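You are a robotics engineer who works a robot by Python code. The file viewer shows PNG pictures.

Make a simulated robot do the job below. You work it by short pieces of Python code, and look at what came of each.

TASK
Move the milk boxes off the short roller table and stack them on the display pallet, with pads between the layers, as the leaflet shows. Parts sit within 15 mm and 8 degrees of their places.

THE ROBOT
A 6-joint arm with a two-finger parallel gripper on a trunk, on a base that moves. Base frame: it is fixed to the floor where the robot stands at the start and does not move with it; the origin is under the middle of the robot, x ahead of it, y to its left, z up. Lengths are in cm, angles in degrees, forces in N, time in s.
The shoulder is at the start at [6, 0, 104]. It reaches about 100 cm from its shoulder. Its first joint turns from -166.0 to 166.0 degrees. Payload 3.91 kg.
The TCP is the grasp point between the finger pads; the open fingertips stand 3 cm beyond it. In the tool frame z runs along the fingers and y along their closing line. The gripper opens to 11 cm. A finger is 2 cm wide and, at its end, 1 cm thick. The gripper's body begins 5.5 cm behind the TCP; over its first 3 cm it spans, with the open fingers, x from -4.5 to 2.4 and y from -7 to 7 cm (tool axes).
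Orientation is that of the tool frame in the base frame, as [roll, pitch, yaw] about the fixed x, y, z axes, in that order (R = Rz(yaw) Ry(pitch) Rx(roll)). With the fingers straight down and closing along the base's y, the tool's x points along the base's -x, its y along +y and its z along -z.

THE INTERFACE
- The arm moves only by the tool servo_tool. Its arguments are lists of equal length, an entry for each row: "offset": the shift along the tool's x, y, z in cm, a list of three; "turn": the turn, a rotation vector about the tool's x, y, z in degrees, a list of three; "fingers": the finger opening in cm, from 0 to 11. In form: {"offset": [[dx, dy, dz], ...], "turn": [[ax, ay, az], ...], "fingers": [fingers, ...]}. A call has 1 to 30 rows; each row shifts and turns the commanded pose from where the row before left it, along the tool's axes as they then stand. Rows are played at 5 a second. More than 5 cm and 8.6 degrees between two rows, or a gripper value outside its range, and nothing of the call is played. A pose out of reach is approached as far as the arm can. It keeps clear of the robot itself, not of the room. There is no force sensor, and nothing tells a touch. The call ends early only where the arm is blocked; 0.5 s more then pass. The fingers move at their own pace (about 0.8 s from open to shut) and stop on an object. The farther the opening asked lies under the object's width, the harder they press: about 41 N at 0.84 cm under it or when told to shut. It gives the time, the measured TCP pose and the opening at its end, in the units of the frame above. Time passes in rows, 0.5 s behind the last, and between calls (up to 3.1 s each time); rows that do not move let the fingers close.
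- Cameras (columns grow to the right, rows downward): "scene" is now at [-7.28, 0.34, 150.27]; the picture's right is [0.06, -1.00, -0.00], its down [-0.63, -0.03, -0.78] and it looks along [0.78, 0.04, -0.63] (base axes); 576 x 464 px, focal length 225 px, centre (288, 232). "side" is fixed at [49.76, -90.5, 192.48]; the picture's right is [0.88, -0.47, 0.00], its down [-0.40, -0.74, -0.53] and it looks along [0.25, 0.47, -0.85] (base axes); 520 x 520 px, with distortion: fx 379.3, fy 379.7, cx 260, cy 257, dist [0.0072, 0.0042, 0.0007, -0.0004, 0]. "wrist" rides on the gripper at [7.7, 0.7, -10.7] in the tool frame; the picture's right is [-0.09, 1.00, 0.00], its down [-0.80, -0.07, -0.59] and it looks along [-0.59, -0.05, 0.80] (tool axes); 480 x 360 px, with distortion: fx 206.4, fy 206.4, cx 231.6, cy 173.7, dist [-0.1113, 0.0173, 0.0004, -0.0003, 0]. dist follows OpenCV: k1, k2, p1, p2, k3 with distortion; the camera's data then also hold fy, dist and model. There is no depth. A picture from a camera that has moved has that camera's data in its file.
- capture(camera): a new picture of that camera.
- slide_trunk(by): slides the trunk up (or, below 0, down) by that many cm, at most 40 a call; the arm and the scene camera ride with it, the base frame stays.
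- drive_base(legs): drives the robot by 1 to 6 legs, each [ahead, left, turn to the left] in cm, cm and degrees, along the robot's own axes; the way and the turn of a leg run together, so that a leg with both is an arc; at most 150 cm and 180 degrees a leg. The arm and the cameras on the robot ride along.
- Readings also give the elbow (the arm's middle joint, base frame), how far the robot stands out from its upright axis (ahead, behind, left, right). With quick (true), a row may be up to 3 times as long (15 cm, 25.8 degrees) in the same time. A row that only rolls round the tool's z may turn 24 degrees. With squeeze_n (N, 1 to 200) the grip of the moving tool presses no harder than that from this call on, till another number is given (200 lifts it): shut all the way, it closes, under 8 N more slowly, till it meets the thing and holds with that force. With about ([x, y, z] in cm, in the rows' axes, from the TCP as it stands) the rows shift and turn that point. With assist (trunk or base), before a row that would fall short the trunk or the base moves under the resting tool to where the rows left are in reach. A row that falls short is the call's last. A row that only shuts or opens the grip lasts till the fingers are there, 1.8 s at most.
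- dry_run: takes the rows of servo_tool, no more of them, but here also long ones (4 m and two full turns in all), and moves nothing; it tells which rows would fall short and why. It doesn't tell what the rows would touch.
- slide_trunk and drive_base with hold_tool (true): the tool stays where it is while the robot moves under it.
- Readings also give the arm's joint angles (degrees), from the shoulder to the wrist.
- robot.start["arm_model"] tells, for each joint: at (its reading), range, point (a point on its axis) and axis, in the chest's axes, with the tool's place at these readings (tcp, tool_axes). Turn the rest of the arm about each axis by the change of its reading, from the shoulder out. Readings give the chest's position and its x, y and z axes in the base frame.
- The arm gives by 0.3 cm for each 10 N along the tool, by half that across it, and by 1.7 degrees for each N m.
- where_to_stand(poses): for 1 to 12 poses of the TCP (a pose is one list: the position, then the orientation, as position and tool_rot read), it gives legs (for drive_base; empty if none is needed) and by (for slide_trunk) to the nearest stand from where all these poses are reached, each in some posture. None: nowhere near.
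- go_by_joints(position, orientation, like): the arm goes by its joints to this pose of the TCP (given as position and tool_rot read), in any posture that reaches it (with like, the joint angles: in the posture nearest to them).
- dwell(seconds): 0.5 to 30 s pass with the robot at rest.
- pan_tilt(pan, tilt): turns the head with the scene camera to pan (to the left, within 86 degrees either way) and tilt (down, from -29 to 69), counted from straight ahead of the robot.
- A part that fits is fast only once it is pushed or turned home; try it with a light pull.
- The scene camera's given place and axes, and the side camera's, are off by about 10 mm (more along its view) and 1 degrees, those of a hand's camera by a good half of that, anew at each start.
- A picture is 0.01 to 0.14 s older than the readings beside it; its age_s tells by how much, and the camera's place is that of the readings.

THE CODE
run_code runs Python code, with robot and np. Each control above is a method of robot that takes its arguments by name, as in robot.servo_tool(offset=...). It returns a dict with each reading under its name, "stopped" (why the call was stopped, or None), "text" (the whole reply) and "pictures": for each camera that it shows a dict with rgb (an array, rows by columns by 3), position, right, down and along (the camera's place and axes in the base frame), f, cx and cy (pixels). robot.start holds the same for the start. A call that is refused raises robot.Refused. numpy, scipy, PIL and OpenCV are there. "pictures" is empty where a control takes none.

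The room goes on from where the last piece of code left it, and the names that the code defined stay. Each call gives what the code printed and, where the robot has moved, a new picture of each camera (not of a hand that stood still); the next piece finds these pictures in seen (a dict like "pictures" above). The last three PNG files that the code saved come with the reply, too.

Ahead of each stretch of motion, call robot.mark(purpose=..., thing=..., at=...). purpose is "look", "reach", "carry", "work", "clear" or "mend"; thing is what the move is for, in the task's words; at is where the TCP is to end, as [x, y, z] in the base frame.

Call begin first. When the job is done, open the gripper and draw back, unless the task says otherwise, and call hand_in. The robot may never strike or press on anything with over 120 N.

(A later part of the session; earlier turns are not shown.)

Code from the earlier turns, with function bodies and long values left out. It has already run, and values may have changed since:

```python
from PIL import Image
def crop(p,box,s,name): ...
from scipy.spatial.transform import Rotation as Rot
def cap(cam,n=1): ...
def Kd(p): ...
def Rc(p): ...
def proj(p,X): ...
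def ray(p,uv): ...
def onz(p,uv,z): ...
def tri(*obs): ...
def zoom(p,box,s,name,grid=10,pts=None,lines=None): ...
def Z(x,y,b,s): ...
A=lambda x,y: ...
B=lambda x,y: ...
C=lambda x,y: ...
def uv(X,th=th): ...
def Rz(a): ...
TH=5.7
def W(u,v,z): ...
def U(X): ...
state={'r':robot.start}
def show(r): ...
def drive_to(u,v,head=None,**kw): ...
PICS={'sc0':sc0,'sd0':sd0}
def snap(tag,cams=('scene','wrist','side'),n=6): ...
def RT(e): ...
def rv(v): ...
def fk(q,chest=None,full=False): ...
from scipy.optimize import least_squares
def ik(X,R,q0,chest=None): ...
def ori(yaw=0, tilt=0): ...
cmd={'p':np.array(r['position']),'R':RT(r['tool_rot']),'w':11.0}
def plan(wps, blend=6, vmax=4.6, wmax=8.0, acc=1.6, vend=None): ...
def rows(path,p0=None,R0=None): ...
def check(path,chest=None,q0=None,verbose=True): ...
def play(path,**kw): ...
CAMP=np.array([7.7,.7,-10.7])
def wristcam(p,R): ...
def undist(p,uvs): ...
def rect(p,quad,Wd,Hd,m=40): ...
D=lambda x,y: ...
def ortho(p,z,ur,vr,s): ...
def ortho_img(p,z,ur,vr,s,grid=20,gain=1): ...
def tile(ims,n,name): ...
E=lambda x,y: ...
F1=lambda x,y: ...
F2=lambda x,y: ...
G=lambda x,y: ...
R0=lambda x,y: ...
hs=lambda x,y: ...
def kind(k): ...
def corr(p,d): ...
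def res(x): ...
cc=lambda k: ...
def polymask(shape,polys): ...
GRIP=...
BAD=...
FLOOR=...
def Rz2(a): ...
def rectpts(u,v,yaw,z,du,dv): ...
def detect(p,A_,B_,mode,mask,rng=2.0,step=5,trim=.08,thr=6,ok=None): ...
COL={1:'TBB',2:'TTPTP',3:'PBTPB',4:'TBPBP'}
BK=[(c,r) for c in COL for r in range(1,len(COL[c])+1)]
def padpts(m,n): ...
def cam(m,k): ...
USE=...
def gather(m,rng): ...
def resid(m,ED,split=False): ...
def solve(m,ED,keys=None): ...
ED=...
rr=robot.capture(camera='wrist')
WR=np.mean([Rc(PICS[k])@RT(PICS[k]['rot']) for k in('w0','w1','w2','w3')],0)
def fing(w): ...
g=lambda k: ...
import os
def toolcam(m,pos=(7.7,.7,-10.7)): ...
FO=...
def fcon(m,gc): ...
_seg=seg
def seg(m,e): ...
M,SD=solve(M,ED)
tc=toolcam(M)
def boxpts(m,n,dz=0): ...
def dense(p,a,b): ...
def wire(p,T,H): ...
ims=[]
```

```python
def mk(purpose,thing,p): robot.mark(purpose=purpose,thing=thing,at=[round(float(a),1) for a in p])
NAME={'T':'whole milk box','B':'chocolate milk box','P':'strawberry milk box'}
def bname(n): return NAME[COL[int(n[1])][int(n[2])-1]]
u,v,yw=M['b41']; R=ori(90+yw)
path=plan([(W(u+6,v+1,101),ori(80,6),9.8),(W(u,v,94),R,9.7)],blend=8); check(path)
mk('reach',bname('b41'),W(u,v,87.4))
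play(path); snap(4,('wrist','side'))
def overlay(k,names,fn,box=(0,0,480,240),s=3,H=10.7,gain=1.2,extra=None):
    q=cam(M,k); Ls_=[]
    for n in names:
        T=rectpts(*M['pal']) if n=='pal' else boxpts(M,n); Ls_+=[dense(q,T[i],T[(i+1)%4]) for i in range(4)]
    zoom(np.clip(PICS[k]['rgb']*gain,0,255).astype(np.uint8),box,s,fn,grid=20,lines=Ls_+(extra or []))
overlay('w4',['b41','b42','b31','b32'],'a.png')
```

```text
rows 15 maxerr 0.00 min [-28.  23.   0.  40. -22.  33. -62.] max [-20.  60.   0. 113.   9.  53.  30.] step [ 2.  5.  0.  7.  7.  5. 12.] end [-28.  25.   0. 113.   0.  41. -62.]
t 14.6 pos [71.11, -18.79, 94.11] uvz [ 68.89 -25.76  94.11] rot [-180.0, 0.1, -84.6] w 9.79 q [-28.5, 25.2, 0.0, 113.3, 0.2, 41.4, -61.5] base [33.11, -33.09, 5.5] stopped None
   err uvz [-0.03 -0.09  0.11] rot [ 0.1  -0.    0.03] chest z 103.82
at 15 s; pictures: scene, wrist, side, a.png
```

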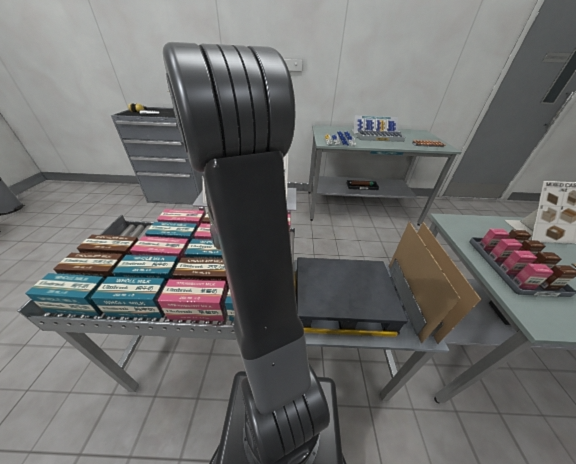

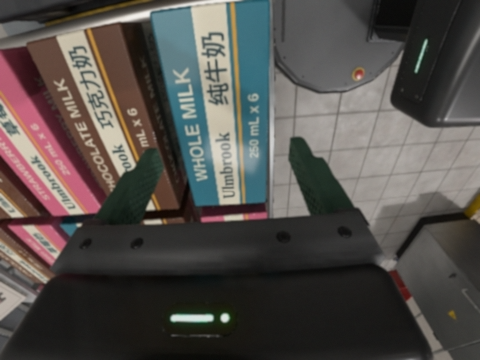

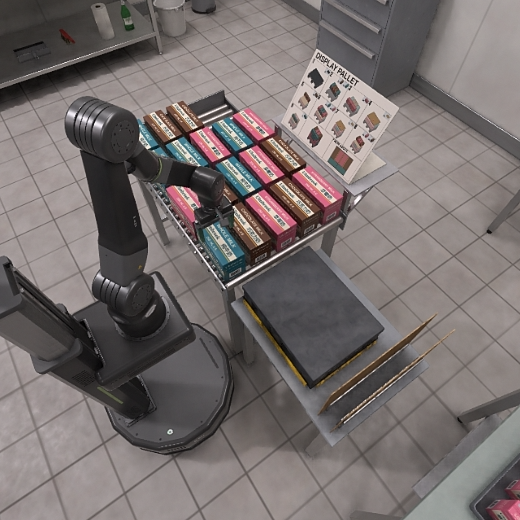

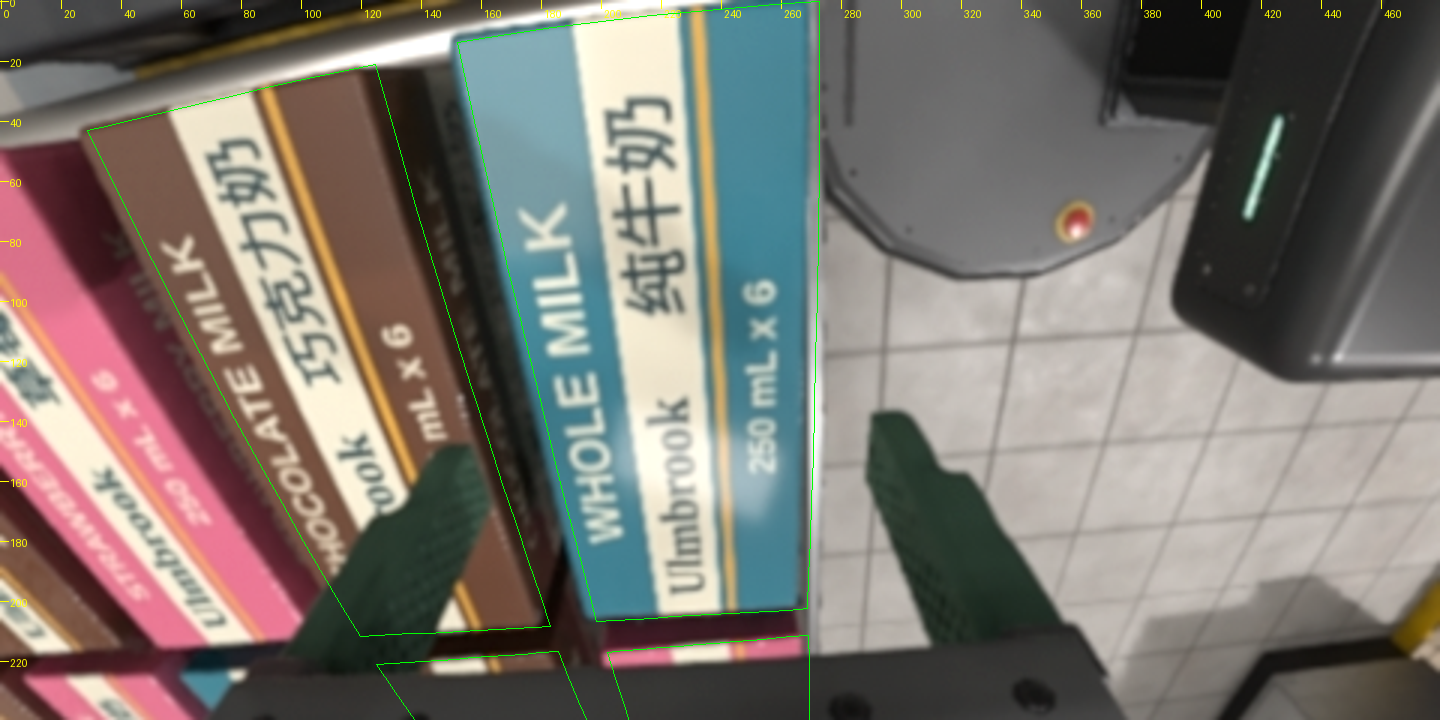

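```python
USE['w4']=['b41','b42','b43']; BAD['w4']=GRIP; M['o_w4']=np.zeros(6)
FLOOR['w4']=[[(278,90),(340,100),(385,80),(388,110),(425,132),(480,132),(480,185),(400,195),(370,195),(320,135),(278,130)]]
M['H']=np.array([10.7])
_seg2=seg
def seg(m,e):
    if e[0]=='bot':
        a,b=_seg2(m,e[1:]); return a-[0,0,m['H'][0]],b-[0,0,m['H'][0]]
    return _seg2(m,e)
BOT=[('w2',('bot','b42',2)),('w2',('bot','b43',2)),('w1',('bot','b41',2)),('w1',('bot','b42',2)),('sd0',('bot','b41',2)),('sd0',('bot','b42',2)),('sd0',('bot','b43',2))]
def gather2(m,rng):
    ED=gather(m,rng)
    for k,e in BOT:
        q=cam(m,k); d=detect(q,*seg(m,e),'edge',np.ones(q['rgb'].shape[:2],bool),rng=2,step=5,trim=.15,thr=3)
        if d: ED.append((k,e,np.array(d),np.c_[undist(q,d),np.ones(len(d))]))
    return ED
ED=[e for e in gather2(M,1.5) if e[0]!='w4']+[e for e in gather(M,4) if e[0]=='w4']
M,SD=solve(M,ED); ED=gather2(M,1.5); M,SD=solve(M,ED)
for k in M:
    if k[:2]!='x_': print(k,M[k],SD[k])
r1,r2=resid(M,ED,True)
for a,b in zip(ED,r2):
    if (a[0]=='w4' and a[1][0]!='floor') or a[1][0]=='bot': print(a[0],a[1],len(b),np.median(b).round(2),np.std(b).round(2))
overlay('w4',['b41','b42','b43','b31','b32'],'a.png')
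```

```text
floor [23.59  1.04 37.47 10.32] [0.04 0.07 0.1  0.11]
pal [ 84.21 -59.2    1.05  75.44  29.89  39.71] [0.1  0.08 0.13 0.16 0.07 0.09]
dim [ 8.64 19.6  86.93] [0.02 0.04 0.13]
b11 [68.07 38.22 -0.54] [0.12 0.15 0.49]
b12 [78.76 38.41  2.06] [0.13 0.15 0.64]
b13 [89.42 38.6  -0.13] [0.14 0.17 0.79]
b21 [68.4  16.98  2.51] [0.1  0.12 0.49]
b22 [79.13 17.19  3.15] [0.11 0.13 0.53]
b23 [89.87 17.4  -0.68] [0.12 0.14 0.62]
b24 [100.56  17.64   0.11] [0.13 0.16 0.9 ]
b25 [111.36  17.82   1.64] [0.14 0.17 0.9 ]
b31 [68.83 -4.28  2.12] [0.09 0.09 0.43]
b32 [79.52 -4.16  2.51] [0.1  0.1  0.54]
b33 [90.26 -3.98  2.1 ] [0.1  0.11 0.52]
b34 [100.94  -3.76  -0.61] [0.12 0.14 0.8 ]
b35 [111.67  -3.53   0.2 ] [0.13 0.15 0.84]
b41 [ 69.16 -25.67  -0.79] [0.07 0.07 0.18]
b42 [ 79.94 -25.48  -0.22] [0.08 0.07 0.15]
b43 [ 90.65 -25.24   2.59] [0.09 0.08 0.2 ]
b44 [101.25 -25.02   2.27] [0.11 0.11 0.47]
b45 [112.12 -24.89   1.63] [0.13 0.12 0.77]
padA [ 86.16 -86.67   1.07  -0.08] [0.16 0.17 0.24 0.3 ]
padB [ 86.32 -92.57   1.21   0.26] [0.17 0.19 0.34 0.43]
pad [38.88 28.51 65.81] [0.16 0.23 0.28]
cal_sd [ 0.23 -0.1  -0.69 -0.15 -0.52 -0.22] [0.12 0.1  0.16 0.02 0.04 0.06]
cal_sc [ 0.82 -0.42  1.54  0.28  1.21 -1.31] [0.1  0.11 0.13 0.05 0.07 0.06]
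cal_w [ 0.59 -0.46 -0.27 -0.61  0.13 -0.2 ] [0.03 0.08 0.1  0.05 0.06 0.07]
o_sc0 [ 0.    0.03  0.01 -0.   -0.03 -0.01] [0.05 0.06 0.05 0.04 0.04 0.04]
o_sc1 [ 0.   -0.01  0.02 -0.    0.02  0.01] [0.05 0.05 0.06 0.05 0.05 0.04]
o_sc3 [-0.01 -0.01 -0.03  0.01  0.01 -0.01] [0.05 0.05 0.06 0.04 0.04 0.04]
o_w0 [ 0.02 -0.01 -0.03 -0.01 -0.    0.01] [0.06 0.06 0.06 0.05 0.05 0.05]
o_w1 [ 0.09  0.07 -0.09  0.05 -0.08 -0.03] [0.11 0.08 0.07 0.06 0.06 0.05]
o_w2 [-0.06  0.02  0.05 -0.06  0.11 -0.12] [0.07 0.05 0.06 0.05 0.06 0.07]
fing [0.98 2.93 0.12] [0.02 0.14 0.04]
fz [-0.51] [0.27]
o_w4 [ 0.03 -0.04  0.03 -0.01  0.04  0.15] [0.06 0.06 0.06 0.05 0.05 0.07]
H [10.85] [0.04]
w4 ('b41', 0) 11 0.12 0.12
w4 ('b41', 1) 30 0.05 0.58
w4 ('b41', 2) 8 0.12 0.28
w4 ('b41', 3) 27 -0.14 0.9
w4 ('b42', 0) 4 0.08 0.1
w4 ('b42', 1) 27 0.19 0.36
w4 ('b42', 2) 15 0.0 0.81
w4 ('b42', 3) 16 0.43 0.21
w4 ('b43', 0) 1 0.57 0.0
w4 ('b43', 1) 12 -0.49 0.1
w4 ('b43', 3) 29 -0.24 0.27
w2 ('bot', 'b42', 2) 7 0.13 0.07
w2 ('bot', 'b43', 2) 5 0.14 1.07
w1 ('bot', 'b41', 2) 5 -0.27 0.11
w1 ('bot', 'b42', 2) 4 -0.11 0.11
sd0 ('bot', 'b41', 2) 3 1.23 0.08
sd0 ('bot', 'b42', 2) 3 1.24 0.08
sd0 ('bot', 'b43', 2) 3 0.91 0.7
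at 15 s; pictures: a.png
```

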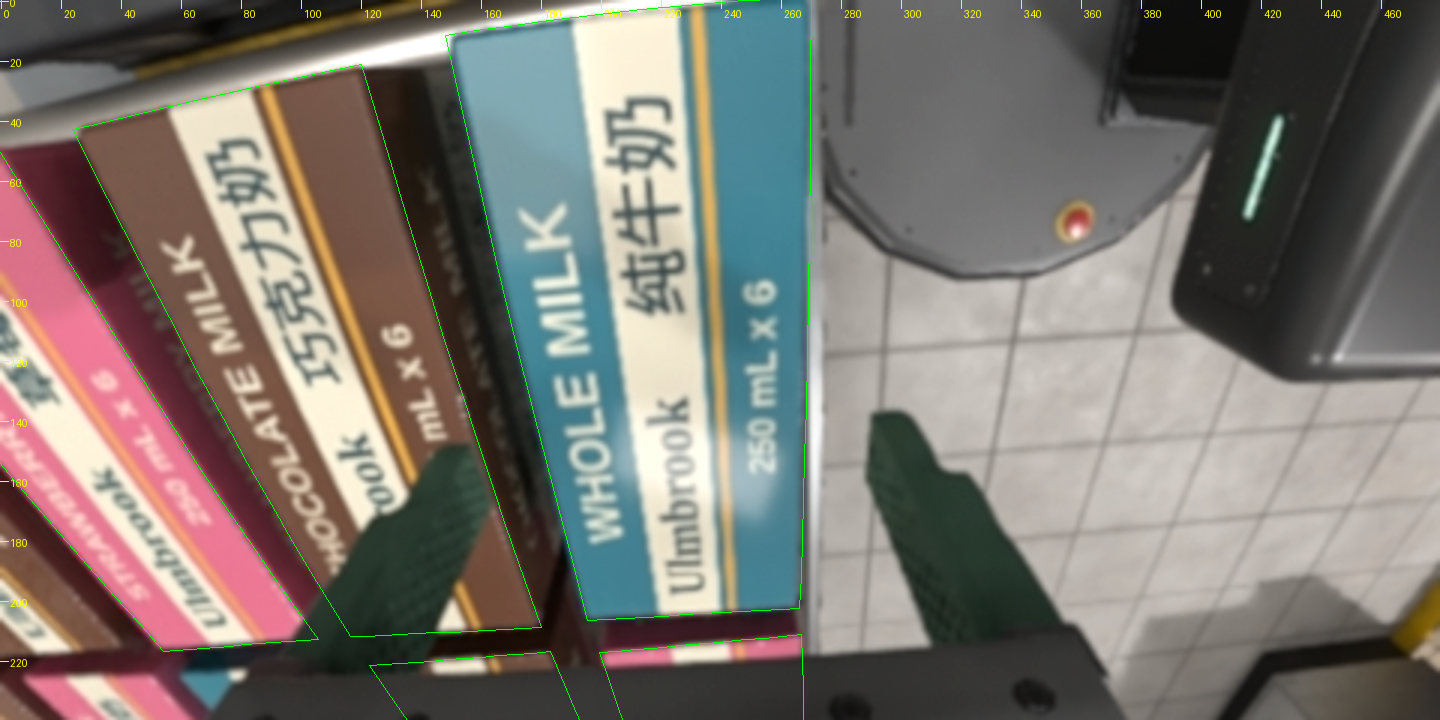

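```python
def truetcp(k):
    p=PICS[k]; R=np.linalg.inv(Rc(p))@WR; u_,_,vt=np.linalg.svd(R); R=u_@vt; return p['position']-R@CAMP,R
print('bias',U(truetcp('w4')[0]-cmd['p']))
BL,BW,BH=19.7,8.68,10.85; HOLD=7.4
def PW(a,b,z):
    u,v,yw=M['pal'][:3]; d=Rz2(yw)@[a,b]; return W(u+d[0],v+d[1],z)
def PU(X):
    u,v,yw=M['pal'][:3]; x=U(X); x=np.atleast_2d(x); return np.squeeze(np.c_[(x[:,:2]-[u,v])@Rz2(yw),x[:,2]])
OB={}
def set_table():
    for c,r_ in BK:
        n='b%d%d'%(c,r_)
        if n in GONE: OB.pop(n,None); continue
        u,v,yw=M[n]; OB[n]=(W(u,v,M['dim'][2]-BH/2),Rz(TH+yw),np.array([BW,BL,BH])/2)
GONE=set(); set_table()
for n in('padA','padB'):
    u,v,yw,_=M[n]; OB[n]=(W(u,v,65.8+14.25),Rz(TH+yw),np.array([19.5,.2,14.25]))
OB['rack']=(W(86.2,-89.6,71),Rz(TH+1.1),np.array([16.5,3.6,5.2]))
OB['deck']=(PW(0,0,M['pal'][3]-4.8),Rz(TH+M['pal'][2]),np.array([15,20,4.8]))
OB['stand']=(W(85,-68,64),Rz(TH+1.1),np.array([21.5,29,1.8]))
OB['rollers']=(W(90,6,72),Rz(TH+1.1),np.array([28.5,44,4.1]))
OB['leaflet']=(W(129,-11.5,102),Rz(TH+1.1)@rv([0,30,0]),np.array([.5,21.5,15.5]))
OB['shelf']=(W(129,-11.5,88.3),Rz(TH+1.1),np.array([10.5,27,.8]))
OB['green']=(W(100,-165,76),Rz(TH+1.1),np.array([35,55,8]))
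def surf(c,h,st=1.2):
    ax=[np.linspace(-a,a,max(2,int(np.ceil(2*a/st))+1)) for a in h]; G=np.stack(np.meshgrid(*ax,indexing='ij'),-1).reshape(-1,3)
    return G[(np.abs(np.abs(G)-h)<1e-9).any(1)]+c
def hand(w):
    P_=[surf(np.array([-1.05,0,-7.]),np.array([3.45,7,1.5])),surf(np.array([-.5,0,-12.5]),np.array([4.5,8,4.]),2),surf(np.array([8.5,1,-11.5]),np.array([2.2,2.5,2.2]),2),surf(np.array([0,0,-21.]),np.array([5.5,5.5,5.]),2.5)]
    for s_ in(1,-1): P_+=[surf(np.array([0,s_*(w/2+.52),1.5]),np.array([1,.52,1.5]),.7),surf(np.array([0,s_*(w/2+.8),-2.75]),np.array([1,.8,2.75]),.7)]
    return np.concatenate(P_)
def sdf(X,o):
    q=np.abs((X-o[0])@o[1])-o[2]; return np.linalg.norm(np.maximum(q,0),axis=1)+np.minimum(q.max(1),0)
def clear(path,held=None,skip=(),lim=2.5,wh=None):
    out={}; pp=[(cmd['p'],cmd['R'],cmd['w'])]+list(path)
    for i in range(1,len(pp)):
        for f in(.5,1):
            p=pp[i-1][0]*(1-f)+pp[i][0]*f; R=Rot.from_rotvec(Rot.from_matrix(pp[i][1]@pp[i-1][1].T).as_rotvec()*f).as_matrix()@pp[i-1][1]
            for nm,P_ in(('hand',hand(pp[i][2] if wh is None else wh)),('held',held)):
                if P_ is None: continue
                X=p+P_@R.T
                for n,o in OB.items():
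                    if n in skip or np.linalg.norm(p-o[0])>np.linalg.norm(o[2])+45: continue
                    d=sdf(X,o).min()
                    if d<lim and d<out.get((nm,n),(9,))[0]: out[(nm,n)]=(round(float(d),2),i)
    print('   near:',out); return out
GZ=M['dim'][2]+.47
HELD=surf(np.array([0,0,.47+BH/2]),np.array([BL,BW,BH])/2)
def grip(n,pos=None):
    u,v,yw=M[n] if pos is None else pos; R=ori(90+yw); mk('reach',bname(n),W(u,v,GZ))
    path=plan([(W(u,v,GZ+4.2),R,9.7,2.5),(W(u,v,GZ),R,9.7,2.0)],blend=1); clear(path)
    play(path+[(path[-1][0],R,HOLD)]); GONE.add(n); set_table()
grip('b41')
PY=M['pal'][2]; ZP=GZ-(M['dim'][2]-BH)+M['pal'][3]; print('ZP',ZP)
tgt=PW(5.05,-15.75,ZP); p0=cmd['p'].copy()
path=plan([(p0+[0,0,13.5],cmd['R'],HOLD),(PW(3,-8,ZP+12),ori(PY+8),HOLD),(tgt+[0,0,7],ori(PY),HOLD),(tgt+[0,0,2.5],ori(PY),HOLD,2.5)],blend=[4,6,3]); check(path); clear(path,HELD,wh=BW)
```

```text
bias [0.04 0.01 0.03]
   near: {('hand', 'b41'): (0.51, 5), ('hand', 'b42'): (0.47, 5)}
t 16.5 pos [71.27, -18.6, 87.56] uvz [ 69.07 -25.59  87.56] rot [179.7, 0.1, -85.1] w 8.58 q [-28.4, 35.5, 0.0, 115.0, 0.3, 29.5, -61.2] base [33.11, -33.09, 5.5] stopped None
   err uvz [-0.09  0.09  0.16] rot [ 0.1   0.3  -0.01] chest z 103.82
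ZP 86.75957691502853
rows 19 maxerr 0.00 min [-28.  18.   0.  52.   0.  30. -61.] max [ 30.  61.   0. 115.   0.  70. -31.] step [7. 6. 0. 7. 0. 8. 4.] end [ 30.  61.   0.  53.   0.  66. -31.]
   near: {('hand', 'b42'): (1.05, 1), ('held', 'b31'): (1.48, 1), ('held', 'b42'): (1.62, 9), ('held', 'rollers'): (0.62, 1), ('held', 'deck'): (2.5, 19)}
at 17 s; pictures: scene, wrist, side
```

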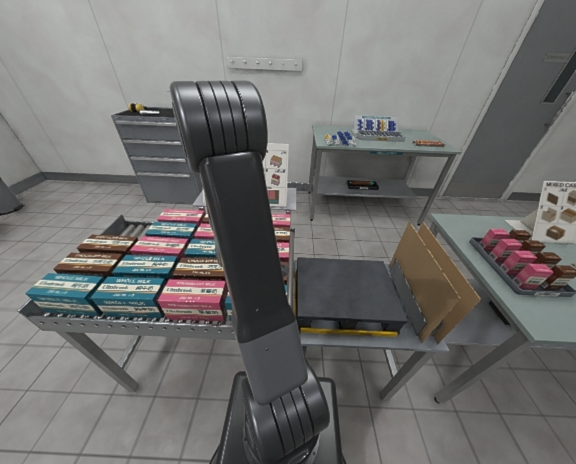

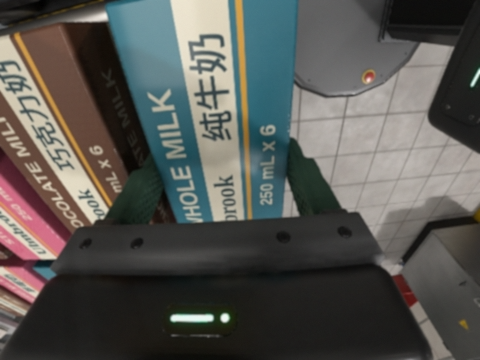

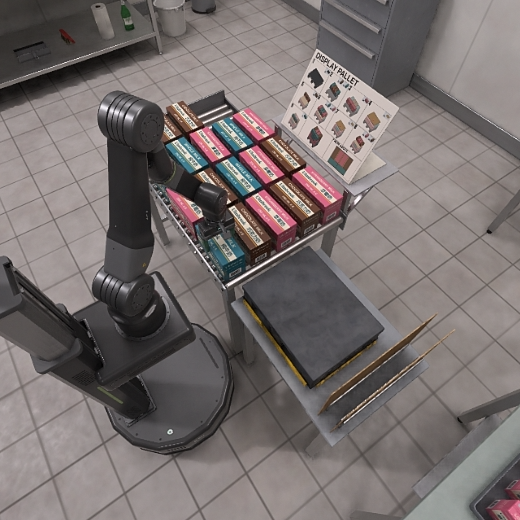

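```python
snap(5,('wrist',)); print('bias',U(truetcp('w5')[0]-cmd['p']))
mk('carry',bname('b41'),tgt)
play(path); snap(6,('wrist','side','scene'))
def report(k):
    p,R=truetcp(k); print(k,'tcp-cmd',U(p-cmd['p']),'rot',U(np.degrees(Rot.from_matrix(R@cmd['R'].T).as_rotvec())),'pallet frame',PU(p)); return p,R
p,R=report('w6')
def heldpts(p,R,dx=0,dy=0,dz=.47): return p+np.array([(BL/2+dx,BW/2+dy,dz),(-BL/2+dx,BW/2+dy,dz),(-BL/2+dx,-BW/2+dy,dz),(BL/2+dx,-BW/2+dy,dz)])@R.T
T=heldpts(p,R)
overlay('w6',['pal'],'a.png',extra=wire(cam(M,'w6'),T,BH)[:4])
overlay('sd6',['pal'],'b.png',box=(230,220,420,400),s=6,extra=wire(cam(M,'sd6'),T,BH))
overlay('sc6',['pal'],'c.png',box=(290,200,450,350),s=6,extra=wire(cam(M,'sc6'),T,BH))
```

```text
bias [ 0.07 -0.04  0.03]
t 21.4 pos [96.51, -65.48, 89.19] uvz [ 89.53 -74.74  89.19] rot [180.0, -0.2, -173.3] w 8.58 q [29.9, 60.3, 0.0, 54.4, 0.0, 65.3, -31.1] base [33.11, -33.09, 5.5] stopped None
   err uvz [-0.02  0.11 -0.07] rot [-0.    0.2  -0.05] chest z 103.88
w6 tcp-cmd [-0.1   0.04 -0.16] rot [ 0.06  0.16 -0.01] pallet frame [  4.95 -15.71  89.1 ]
at 21 s; pictures: scene, wrist, side, a.png, b.png, c.png
```

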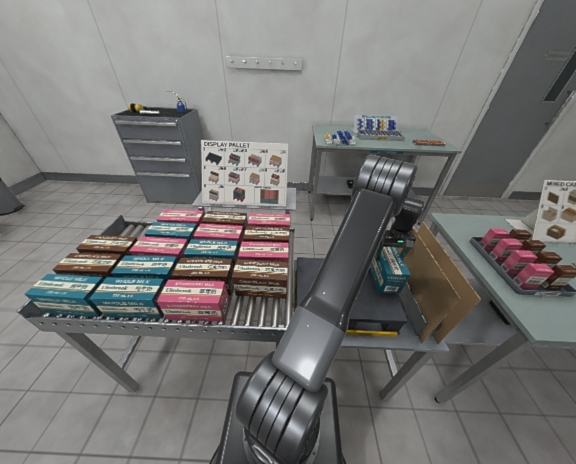

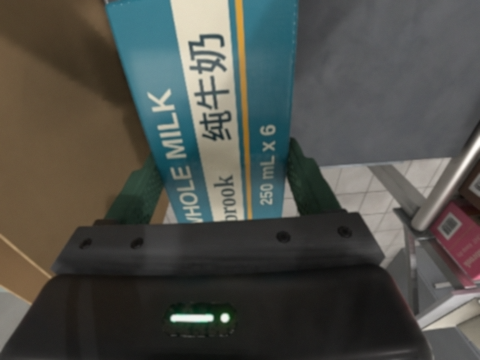

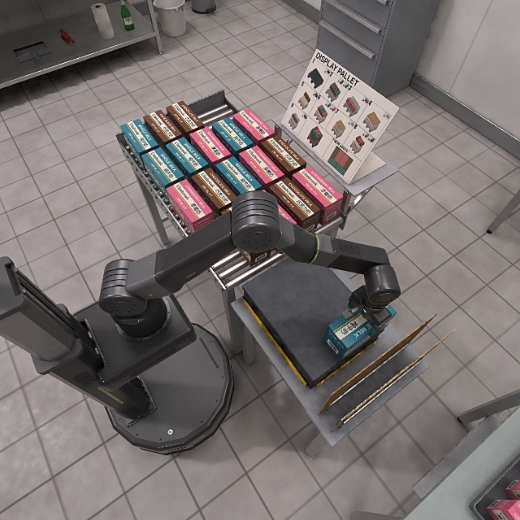

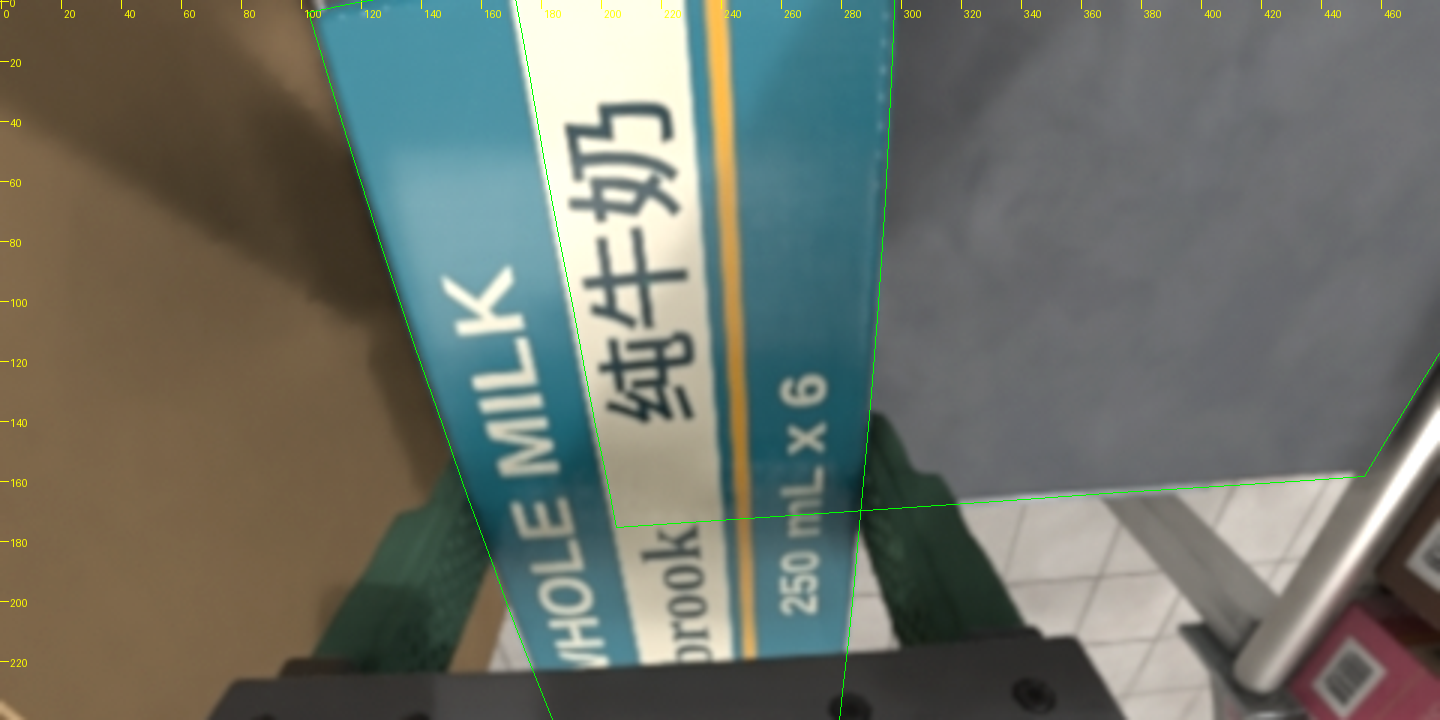

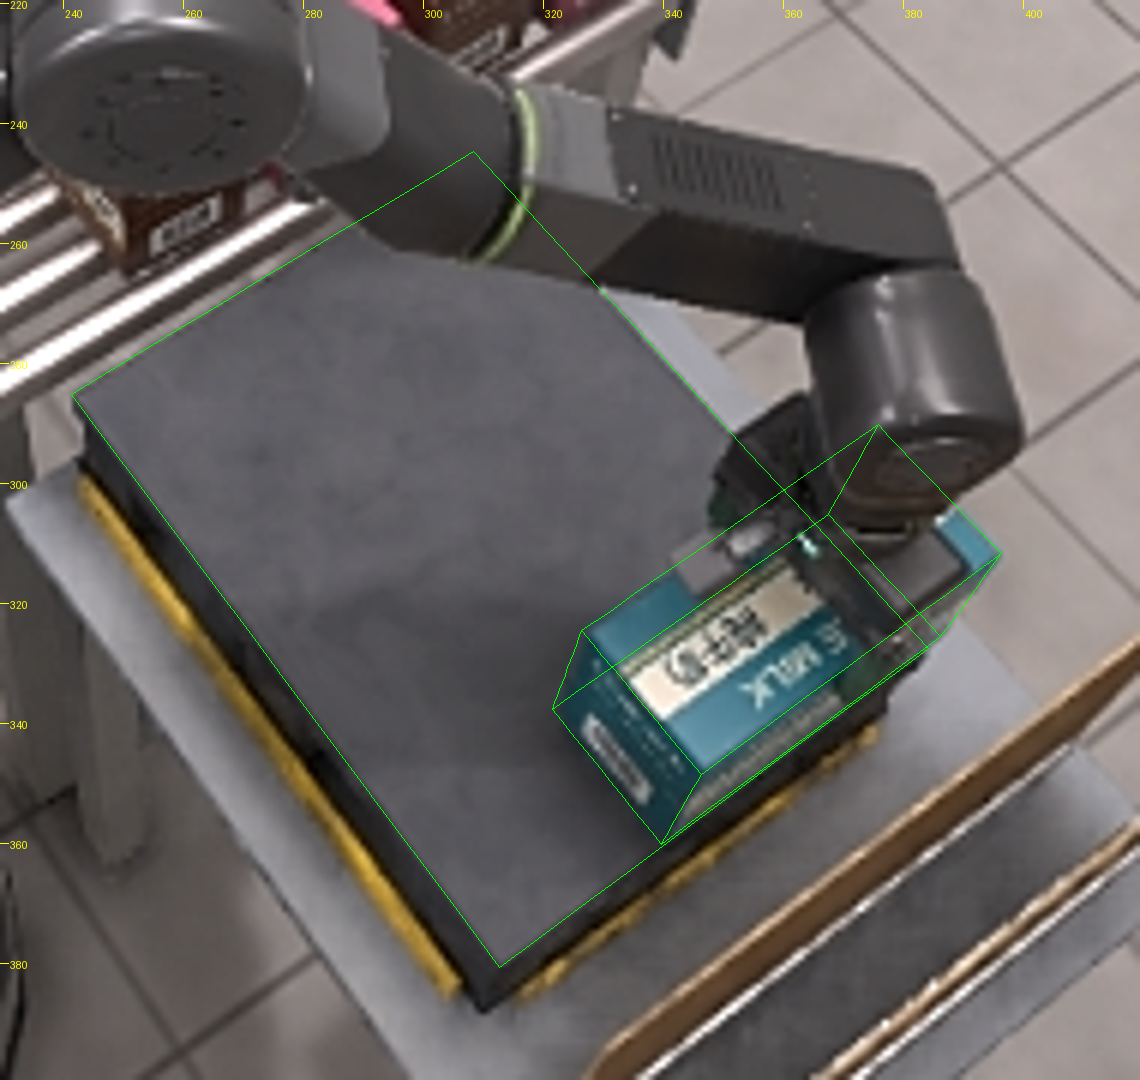

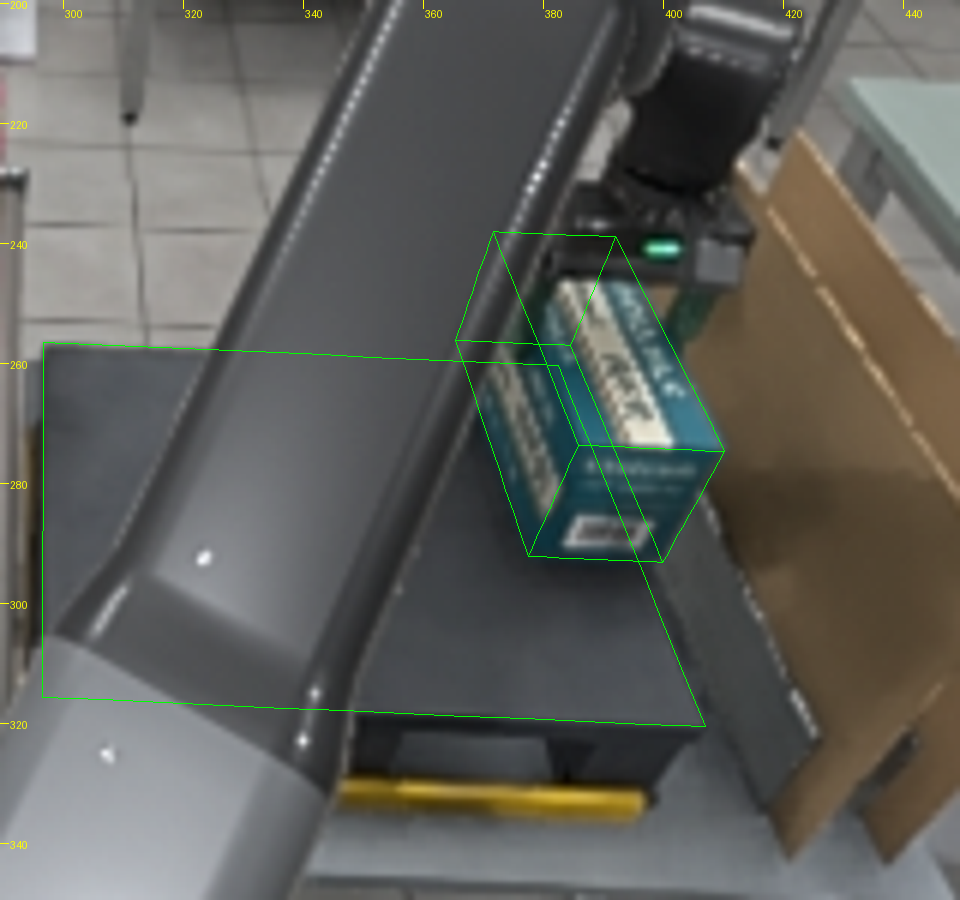

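```python
tgt=PW(5.1,-15.75,ZP-.05)
play(plan([(tgt,ori(PY),HOLD,1.2)],vend=.15)); snap(7,('wrist',),2); report('w7')
```

```text
t 22.2 pos [96.54, -65.58, 87.33] uvz [ 89.55 -74.84  87.33] rot [180.0, -0.2, -173.3] w 8.58 q [29.9, 62.2, 0.0, 54.3, 0.0, 63.6, -31.1] base [33.11, -33.09, 5.5] stopped None
   err uvz [-0.05  0.01  0.62] rot [-0.    0.2  -0.05] chest z 103.98
w7 tcp-cmd [ 0.04 -0.04  0.49] rot [ 0.08  0.16 -0.02] pallet frame [  5.14 -15.79  87.2 ]
at 22 s; pictures: scene, wrist, side
```

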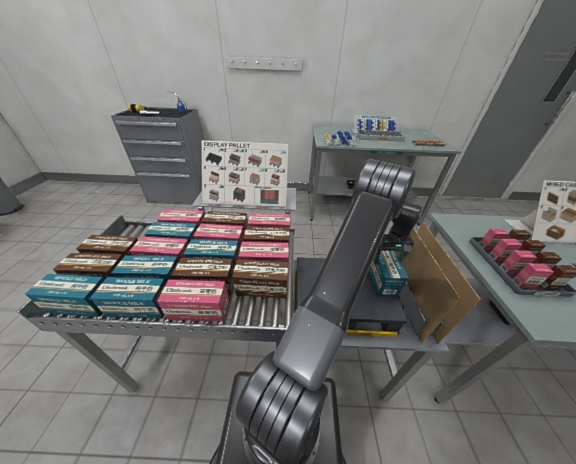

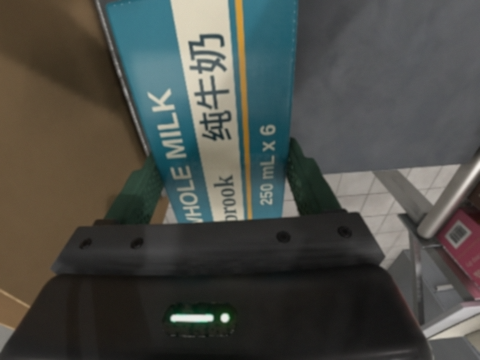

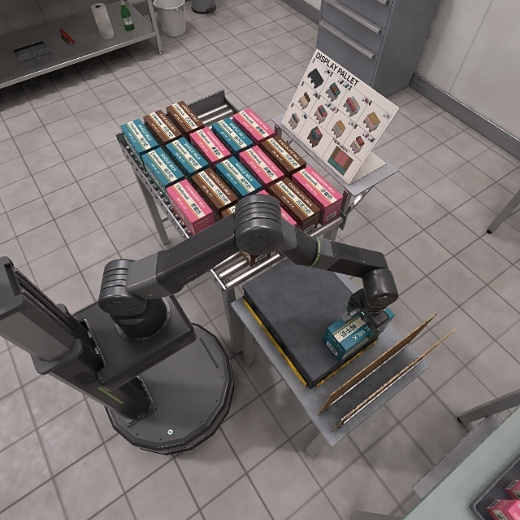

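```python
ZP=87.15; BH=11.25
HELD=surf(np.array([0,0,.47+BH/2]),np.array([BL,BW,BH])/2); set_table()
PLACED={}
def addbox(n,a,b,yaw,ztop):
    # yaw 0: crosswise (long side along a); 90: lengthwise
    PLACED[n]=(a,b,yaw,ztop); OB['p'+n]=(PW(a,b,ztop-BH/2),Rz(TH+PY+yaw),np.array([BL,BW,BH])/2)
CNT=[7]
def look(cams=('wrist','side'),n=4):
    CNT[0]+=1; snap(CNT[0],cams,n); return str(CNT[0])
def release(n,w=9.1,up=7.5,shift=None):
    p=cmd['p'].copy(); R=cmd['R']; q=p if shift is None else p+shift
    mk('clear',bname(n),q+[0,0,up])
    first=[(p,R,w)]; cmd_w=cmd['w']; cmd['w']=w
    path=first+plan([(q+[0,0,3.2],R,w,2.2),(q+[0,0,up],R,w)],blend=1,vend=1.0); cmd['w']=cmd_w
    play(path)
def fitbox(keys,T0,free=(0,1,2),rng=(4,1.5),skip=()):
    # T0: (a,b,yaw,ztop) in the pallet frame; fits the top face's edges
    x=np.array(T0,float)
    def top(x):
        c=np.array([[-BL/2,BW/2],[BL/2,BW/2],[BL/2,-BW/2],[-BL/2,-BW/2]])*[19.62/BL,8.64/BW]@Rz2(x[2]).T+x[:2]; return np.array([PW(a,b,x[3]) for a,b in c])
    qs={k:cam(M,k) for k in keys}
    for rg in rng:
        ED=[];T=top(x)
        for k,q in qs.items():
            good=~polymask(q['rgb'].shape,GRIP if kind(k)=='w' else [])
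            for i in range(4):
                if (k,i) in skip: continue
                d=detect(q,T[i],T[(i+1)%4],'edge',good,rng=rg if kind(k)=='w' else min(rg,1.5),step=6,trim=.1,thr=3)
                if d: ED.append((k,i,np.c_[undist(q,d),np.ones(len(d))]))
        def f(y,split=False):
            z=x.copy(); z[list(free)]=y; T=top(z); r=[]
            for k,i,nn in ED:
                q=qs[k]; l=Rc(q)@np.cross(T[i]-q['position'],T[(i+1)%4]-q['position']); r.append(nn@l/np.hypot(l[0],l[1])*q['f'])
            return r if split else np.concatenate([a/np.sqrt(1+len(a)/8) for a in r]+[(z-T0)*.05])
        s=least_squares(f,x[list(free)],loss='cauchy',f_scale=.5); x[list(free)]=s.x
    print('   fit',x,'d',x-T0,[(k,i,len(r),round(float(np.median(r)),1)) for (k,i,_),r in zip(ED,f(s.x,True))])
    return x,top(x)
addbox('b41',5.1,-15.75,0,86.7)
release('b41',9.7); k=look(); report('w'+k)
x,T=fitbox(['w'+k,'sd'+k],PLACED['b41'],free=(0,1,2,3))
overlay('w'+k,['pal'],'a.png',extra=wire(cam(M,'w'+k),T,BH)[:4])
```

```text
t 24.1 pos [96.53, -65.44, 94.22] uvz [ 89.55 -74.7   94.22] rot [179.9, -0.2, -173.3] w 9.69 q [29.9, 57.1, 0.0, 52.3, 0.0, 70.8, -31.1] base [33.11, -33.09, 5.5] stopped None
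   err uvz [-0.05  0.15  0.01] rot [ 0.1   0.2  -0.05] chest z 103.95
w8 tcp-cmd [-0.07  0.05 -0.1 ] rot [ 0.12  0.16 -0.06] pallet frame [  5.03 -15.69  94.11]
   fit [  5.01 -15.66  -0.43  86.66] d [-0.09  0.09 -0.43 -0.04] [('w8', 0, 24, -0.0), ('w8', 1, 9, -0.1), ('w8', 2, 26, 0.0), ('w8', 3, 7, -0.0), ('sd8', 0, 8, 0.5), ('sd8', 1, 1, 1.0), ('sd8', 2, 7, -0.1), ('sd8', 3, 4, 0.4)]
at 24 s; pictures: scene, wrist, side, a.png
```

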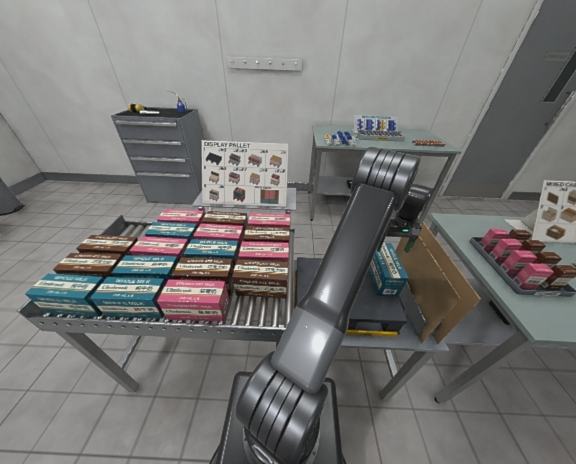

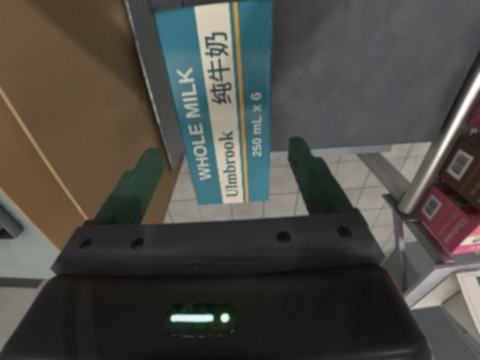

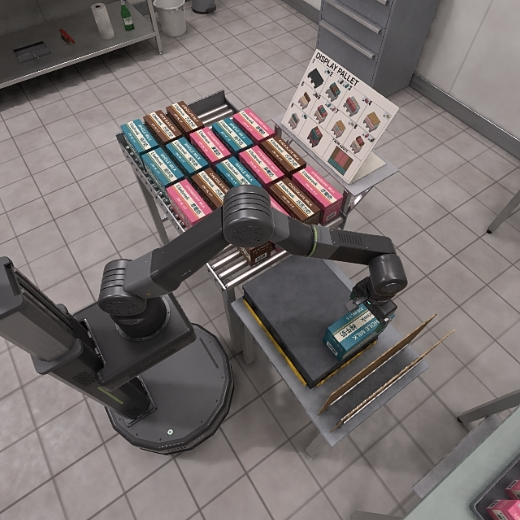

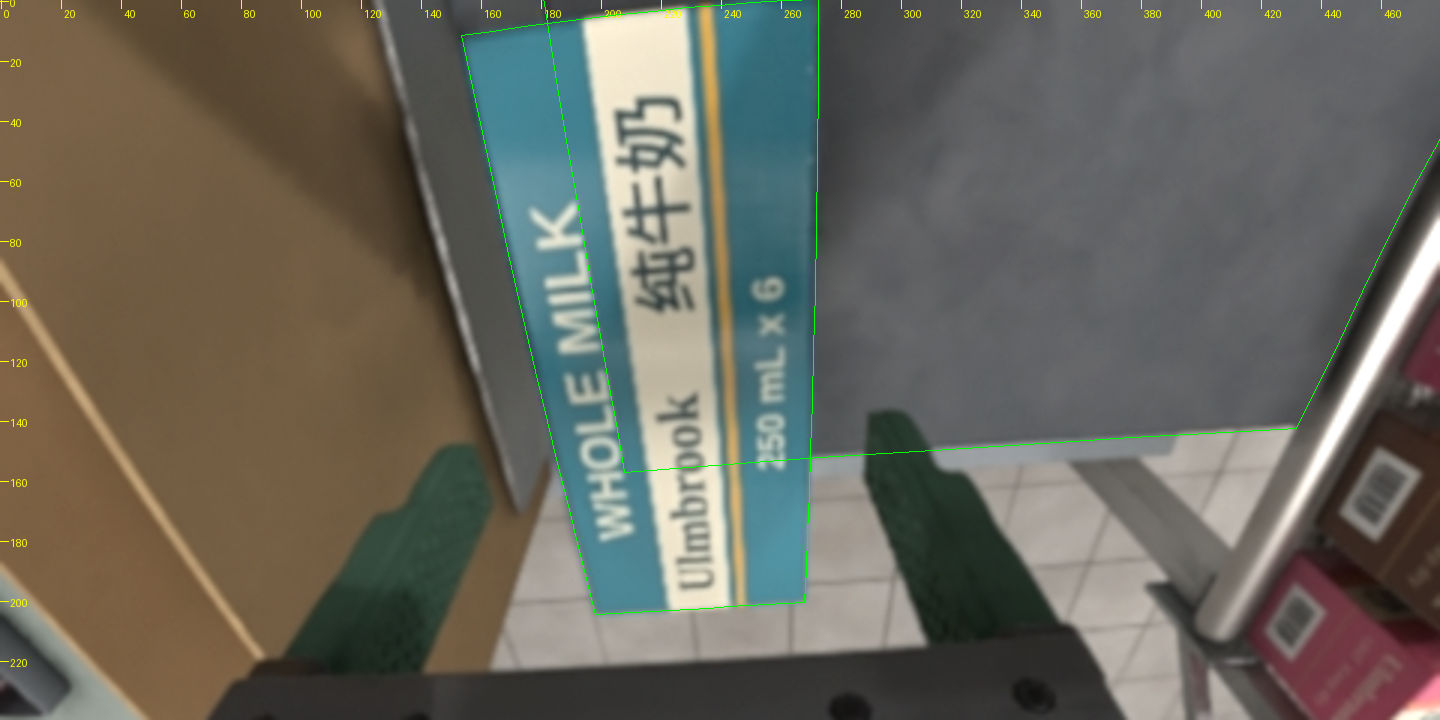

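```python
addbox('b41',x[0],x[1],x[2],86.68)
def reach(n,via=None,hover=False,yaw=90,open_=9.7,go=True):
    u,v,yw=M[n]; R=ori(yaw+yw); mk('reach',bname(n),W(u,v,GZ))
    wps=(via or [])+([(W(u,v,GZ+6.6),R,open_)] if hover else [(W(u,v,GZ+10),R,open_),(W(u,v,GZ+5),R,open_,3.0),(W(u,v,GZ),R,open_,2.0)])
    path=plan(wps,blend=[6]*len(via or [])+([] if hover else [4,1])); Q,e=check(path); c=clear(path)
    assert e<.05 and all(d[0]>.25 for d in c.values())
    if not go: return path
    if hover: play(path); return
    r=play(path+[(path[-1][0],R,HOLD)]); GONE.add(n); set_table(); assert 8.3<r['width']<8.9
def carry(n,a,b,yaw,zp,mid=None,top=None,stop=0,go=True,side=None,lift=None):
    p0=cmd['p'].copy(); tgt=PW(a,b,zp); R=ori(PY+yaw); top=top or max(GZ,zp)+15.5
    q=tgt if side is None else PW(a+side[0],b+side[1],zp)
    wps=[(np.r_[p0[:2],lift or GZ+15.5],cmd['R'],HOLD)]+(mid or [])+[(np.r_[q[:2],top],R,HOLD),(q+[0,0,4.5],R,HOLD,3.6),(tgt+[0,0,1.2+stop],R,HOLD,2.0)]
    if not stop: wps+=[(tgt,R,HOLD,.9)]
    path=plan(wps,blend=[4.5]+[6]*len(mid or [])+[4.5,1.5]+([] if stop else [.5]),vend=.2); Q,e=check(path); c=clear(path,HELD,wh=8.6)
    assert e<.05 and all(d[0]>.15 or (k_[0]=='held' and k_[1] in SUPPORT) for k_,d in c.items())
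    if not go: return path
    mk('carry',bname(n),tgt); play(path)
SUPPORT={'deck','rollers'}
reach('b42')
path=carry('b42',5.05,-5.2,0,ZP,go=False)
```

```text
rows 18 maxerr 0.00 min [-22.  32.   0.  52.  -0.  40. -68.] max [ 30.  57.   0.  97.   0.  71. -31.] step [6. 3. 0. 6. 0. 4. 4.] end [-22.  43.   0.  97.  -0.  40. -68.]
   near: {('hand', 'b42'): (0.51, 18), ('hand', 'b43'): (0.45, 18)}
t 29.6 pos [82.01, -17.4, 87.39] uvz [ 79.88 -25.46  87.39] rot [179.8, -0.2, -84.4] w 8.58 q [-22.2, 42.9, 0.0, 97.3, -0.2, 40.0, -67.7] base [33.11, -33.09, 5.5] stopped None
   err uvz [-0.06  0.02 -0.01] rot [-0.2   0.2   0.12] chest z 103.94
rows 23 maxerr 0.00 min [-22.  27.   0.  63.  -0.  40. -68.] max [ 22.  56.   0.  97.   0.  73. -23.] step [4. 4. 0. 4. 0. 6. 5.] end [ 22.  56.   0.  68.   0.  56. -23.]
   near: {('hand', 'b43'): (1.0, 2), ('held', 'b32'): (1.42, 3), ('held', 'b43'): (1.53, 4), ('held', 'rollers'): (0.2, 1), ('held', 'pb41'): (1.71, 18), ('hand', 'pb41'): (0.52, 23), ('held', 'deck'): (-0.01, 23)}
at 30 s; pictures: scene, wrist, side
```

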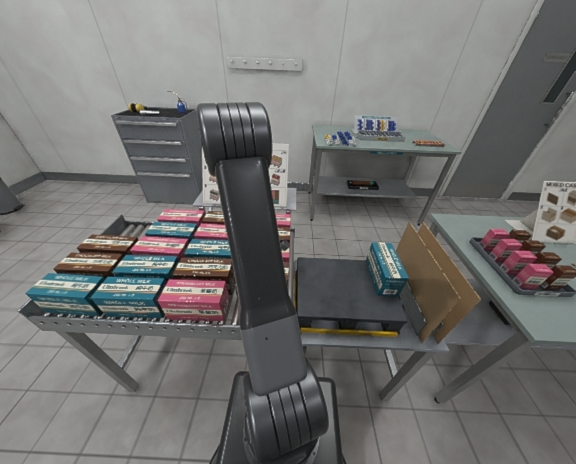

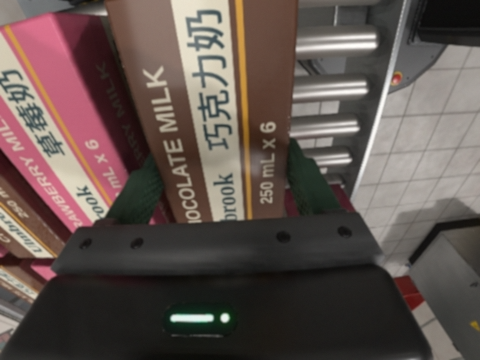

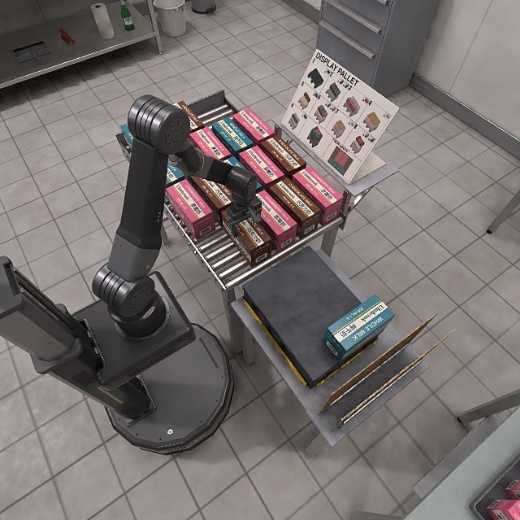

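```python
def finish(n,a,b,yaw,zp,w=9.1,shift=None,skip=(),pic=True):
    addbox(n,a,b,yaw,zp-.47); release(n,w,shift=shift); k=look(); report('w'+k)
    x,T=fitbox(['w'+k],PLACED[n],free=(0,1,2)); 
    if np.abs(x-PLACED[n])[:2].max()<.8: addbox(n,*x)
    if pic:
        q=cam(M,'w'+k); ex=wire(q,T,BH)[:4]
        for m,(a,b,yaw,z) in PLACED.items():
            if m!=n and abs(z-x[3])<2: ex+=wire(q,ptop(m),BH)[:4]
        overlay('w'+k,['pal'],'a.png',extra=ex,s=2.2)
    return k
def ptop(m):
    a,b,yaw,z=PLACED[m]; c=np.array([[-BL/2,BW/2],[BL/2,BW/2],[BL/2,-BW/2],[-BL/2,-BW/2]])@Rz2(yaw).T+[a,b]; return np.array([PW(i,j,z) for i,j in c])
carry('b42',5.05,-5.2,0,ZP,side=(0,.7))
finish('b42',5.05,-5.2,0,ZP)
```

```text
rows 23 maxerr 0.00 min [-22.  27.   0.  64.  -0.  40. -68.] max [ 22.  56.   0.  97.   0.  72. -22.] step [4. 4. 0. 4. 0. 6. 5.] end [ 22.  56.   0.  68.   0.  56. -23.]
   near: {('hand', 'b43'): (1.0, 2), ('held', 'b32'): (1.42, 3), ('held', 'b43'): (1.53, 4), ('held', 'rollers'): (0.2, 1), ('held', 'pb41'): (1.71, 22), ('hand', 'pb41'): (0.52, 23), ('held', 'deck'): (-0.01, 23)}
t 34.5 pos [95.28, -55.13, 87.36] uvz [ 89.33 -64.32  87.36] rot [179.9, -0.2, -173.2] w 8.58 q [21.4, 55.9, 0.0, 68.0, 0.0, 56.2, -22.8] base [33.11, -33.09, 5.5] stopped None
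   err uvz [-0.02 -0.01  0.21] rot [0.1  0.2  0.05] chest z 103.95
t 37.0 pos [95.25, -55.03, 94.59] uvz [ 89.31 -64.22  94.59] rot [179.9, -0.3, -173.2] w 9.07 q [21.4, 50.1, 0.0, 65.8, 0.0, 64.4, -22.7] base [33.11, -33.09, 5.5] stopped None
   err uvz [-0.04  0.09 -0.06] rot [0.09 0.3  0.05] chest z 103.95
w9 tcp-cmd [-0.07 -0.02 -0.21] rot [0.06 0.39 0.04] pallet frame [ 4.98 -5.22 94.44]
   fit [ 4.75 -5.25 -0.03 86.68] d [-0.3  -0.05 -0.03  0.  ] [('w9', 0, 27, 0.5), ('w9', 1, 9, 0.7), ('w9', 2, 26, 0.7), ('w9', 3, 5, 0.2)]
at 37 s; pictures: scene, wrist, side, a.png
```

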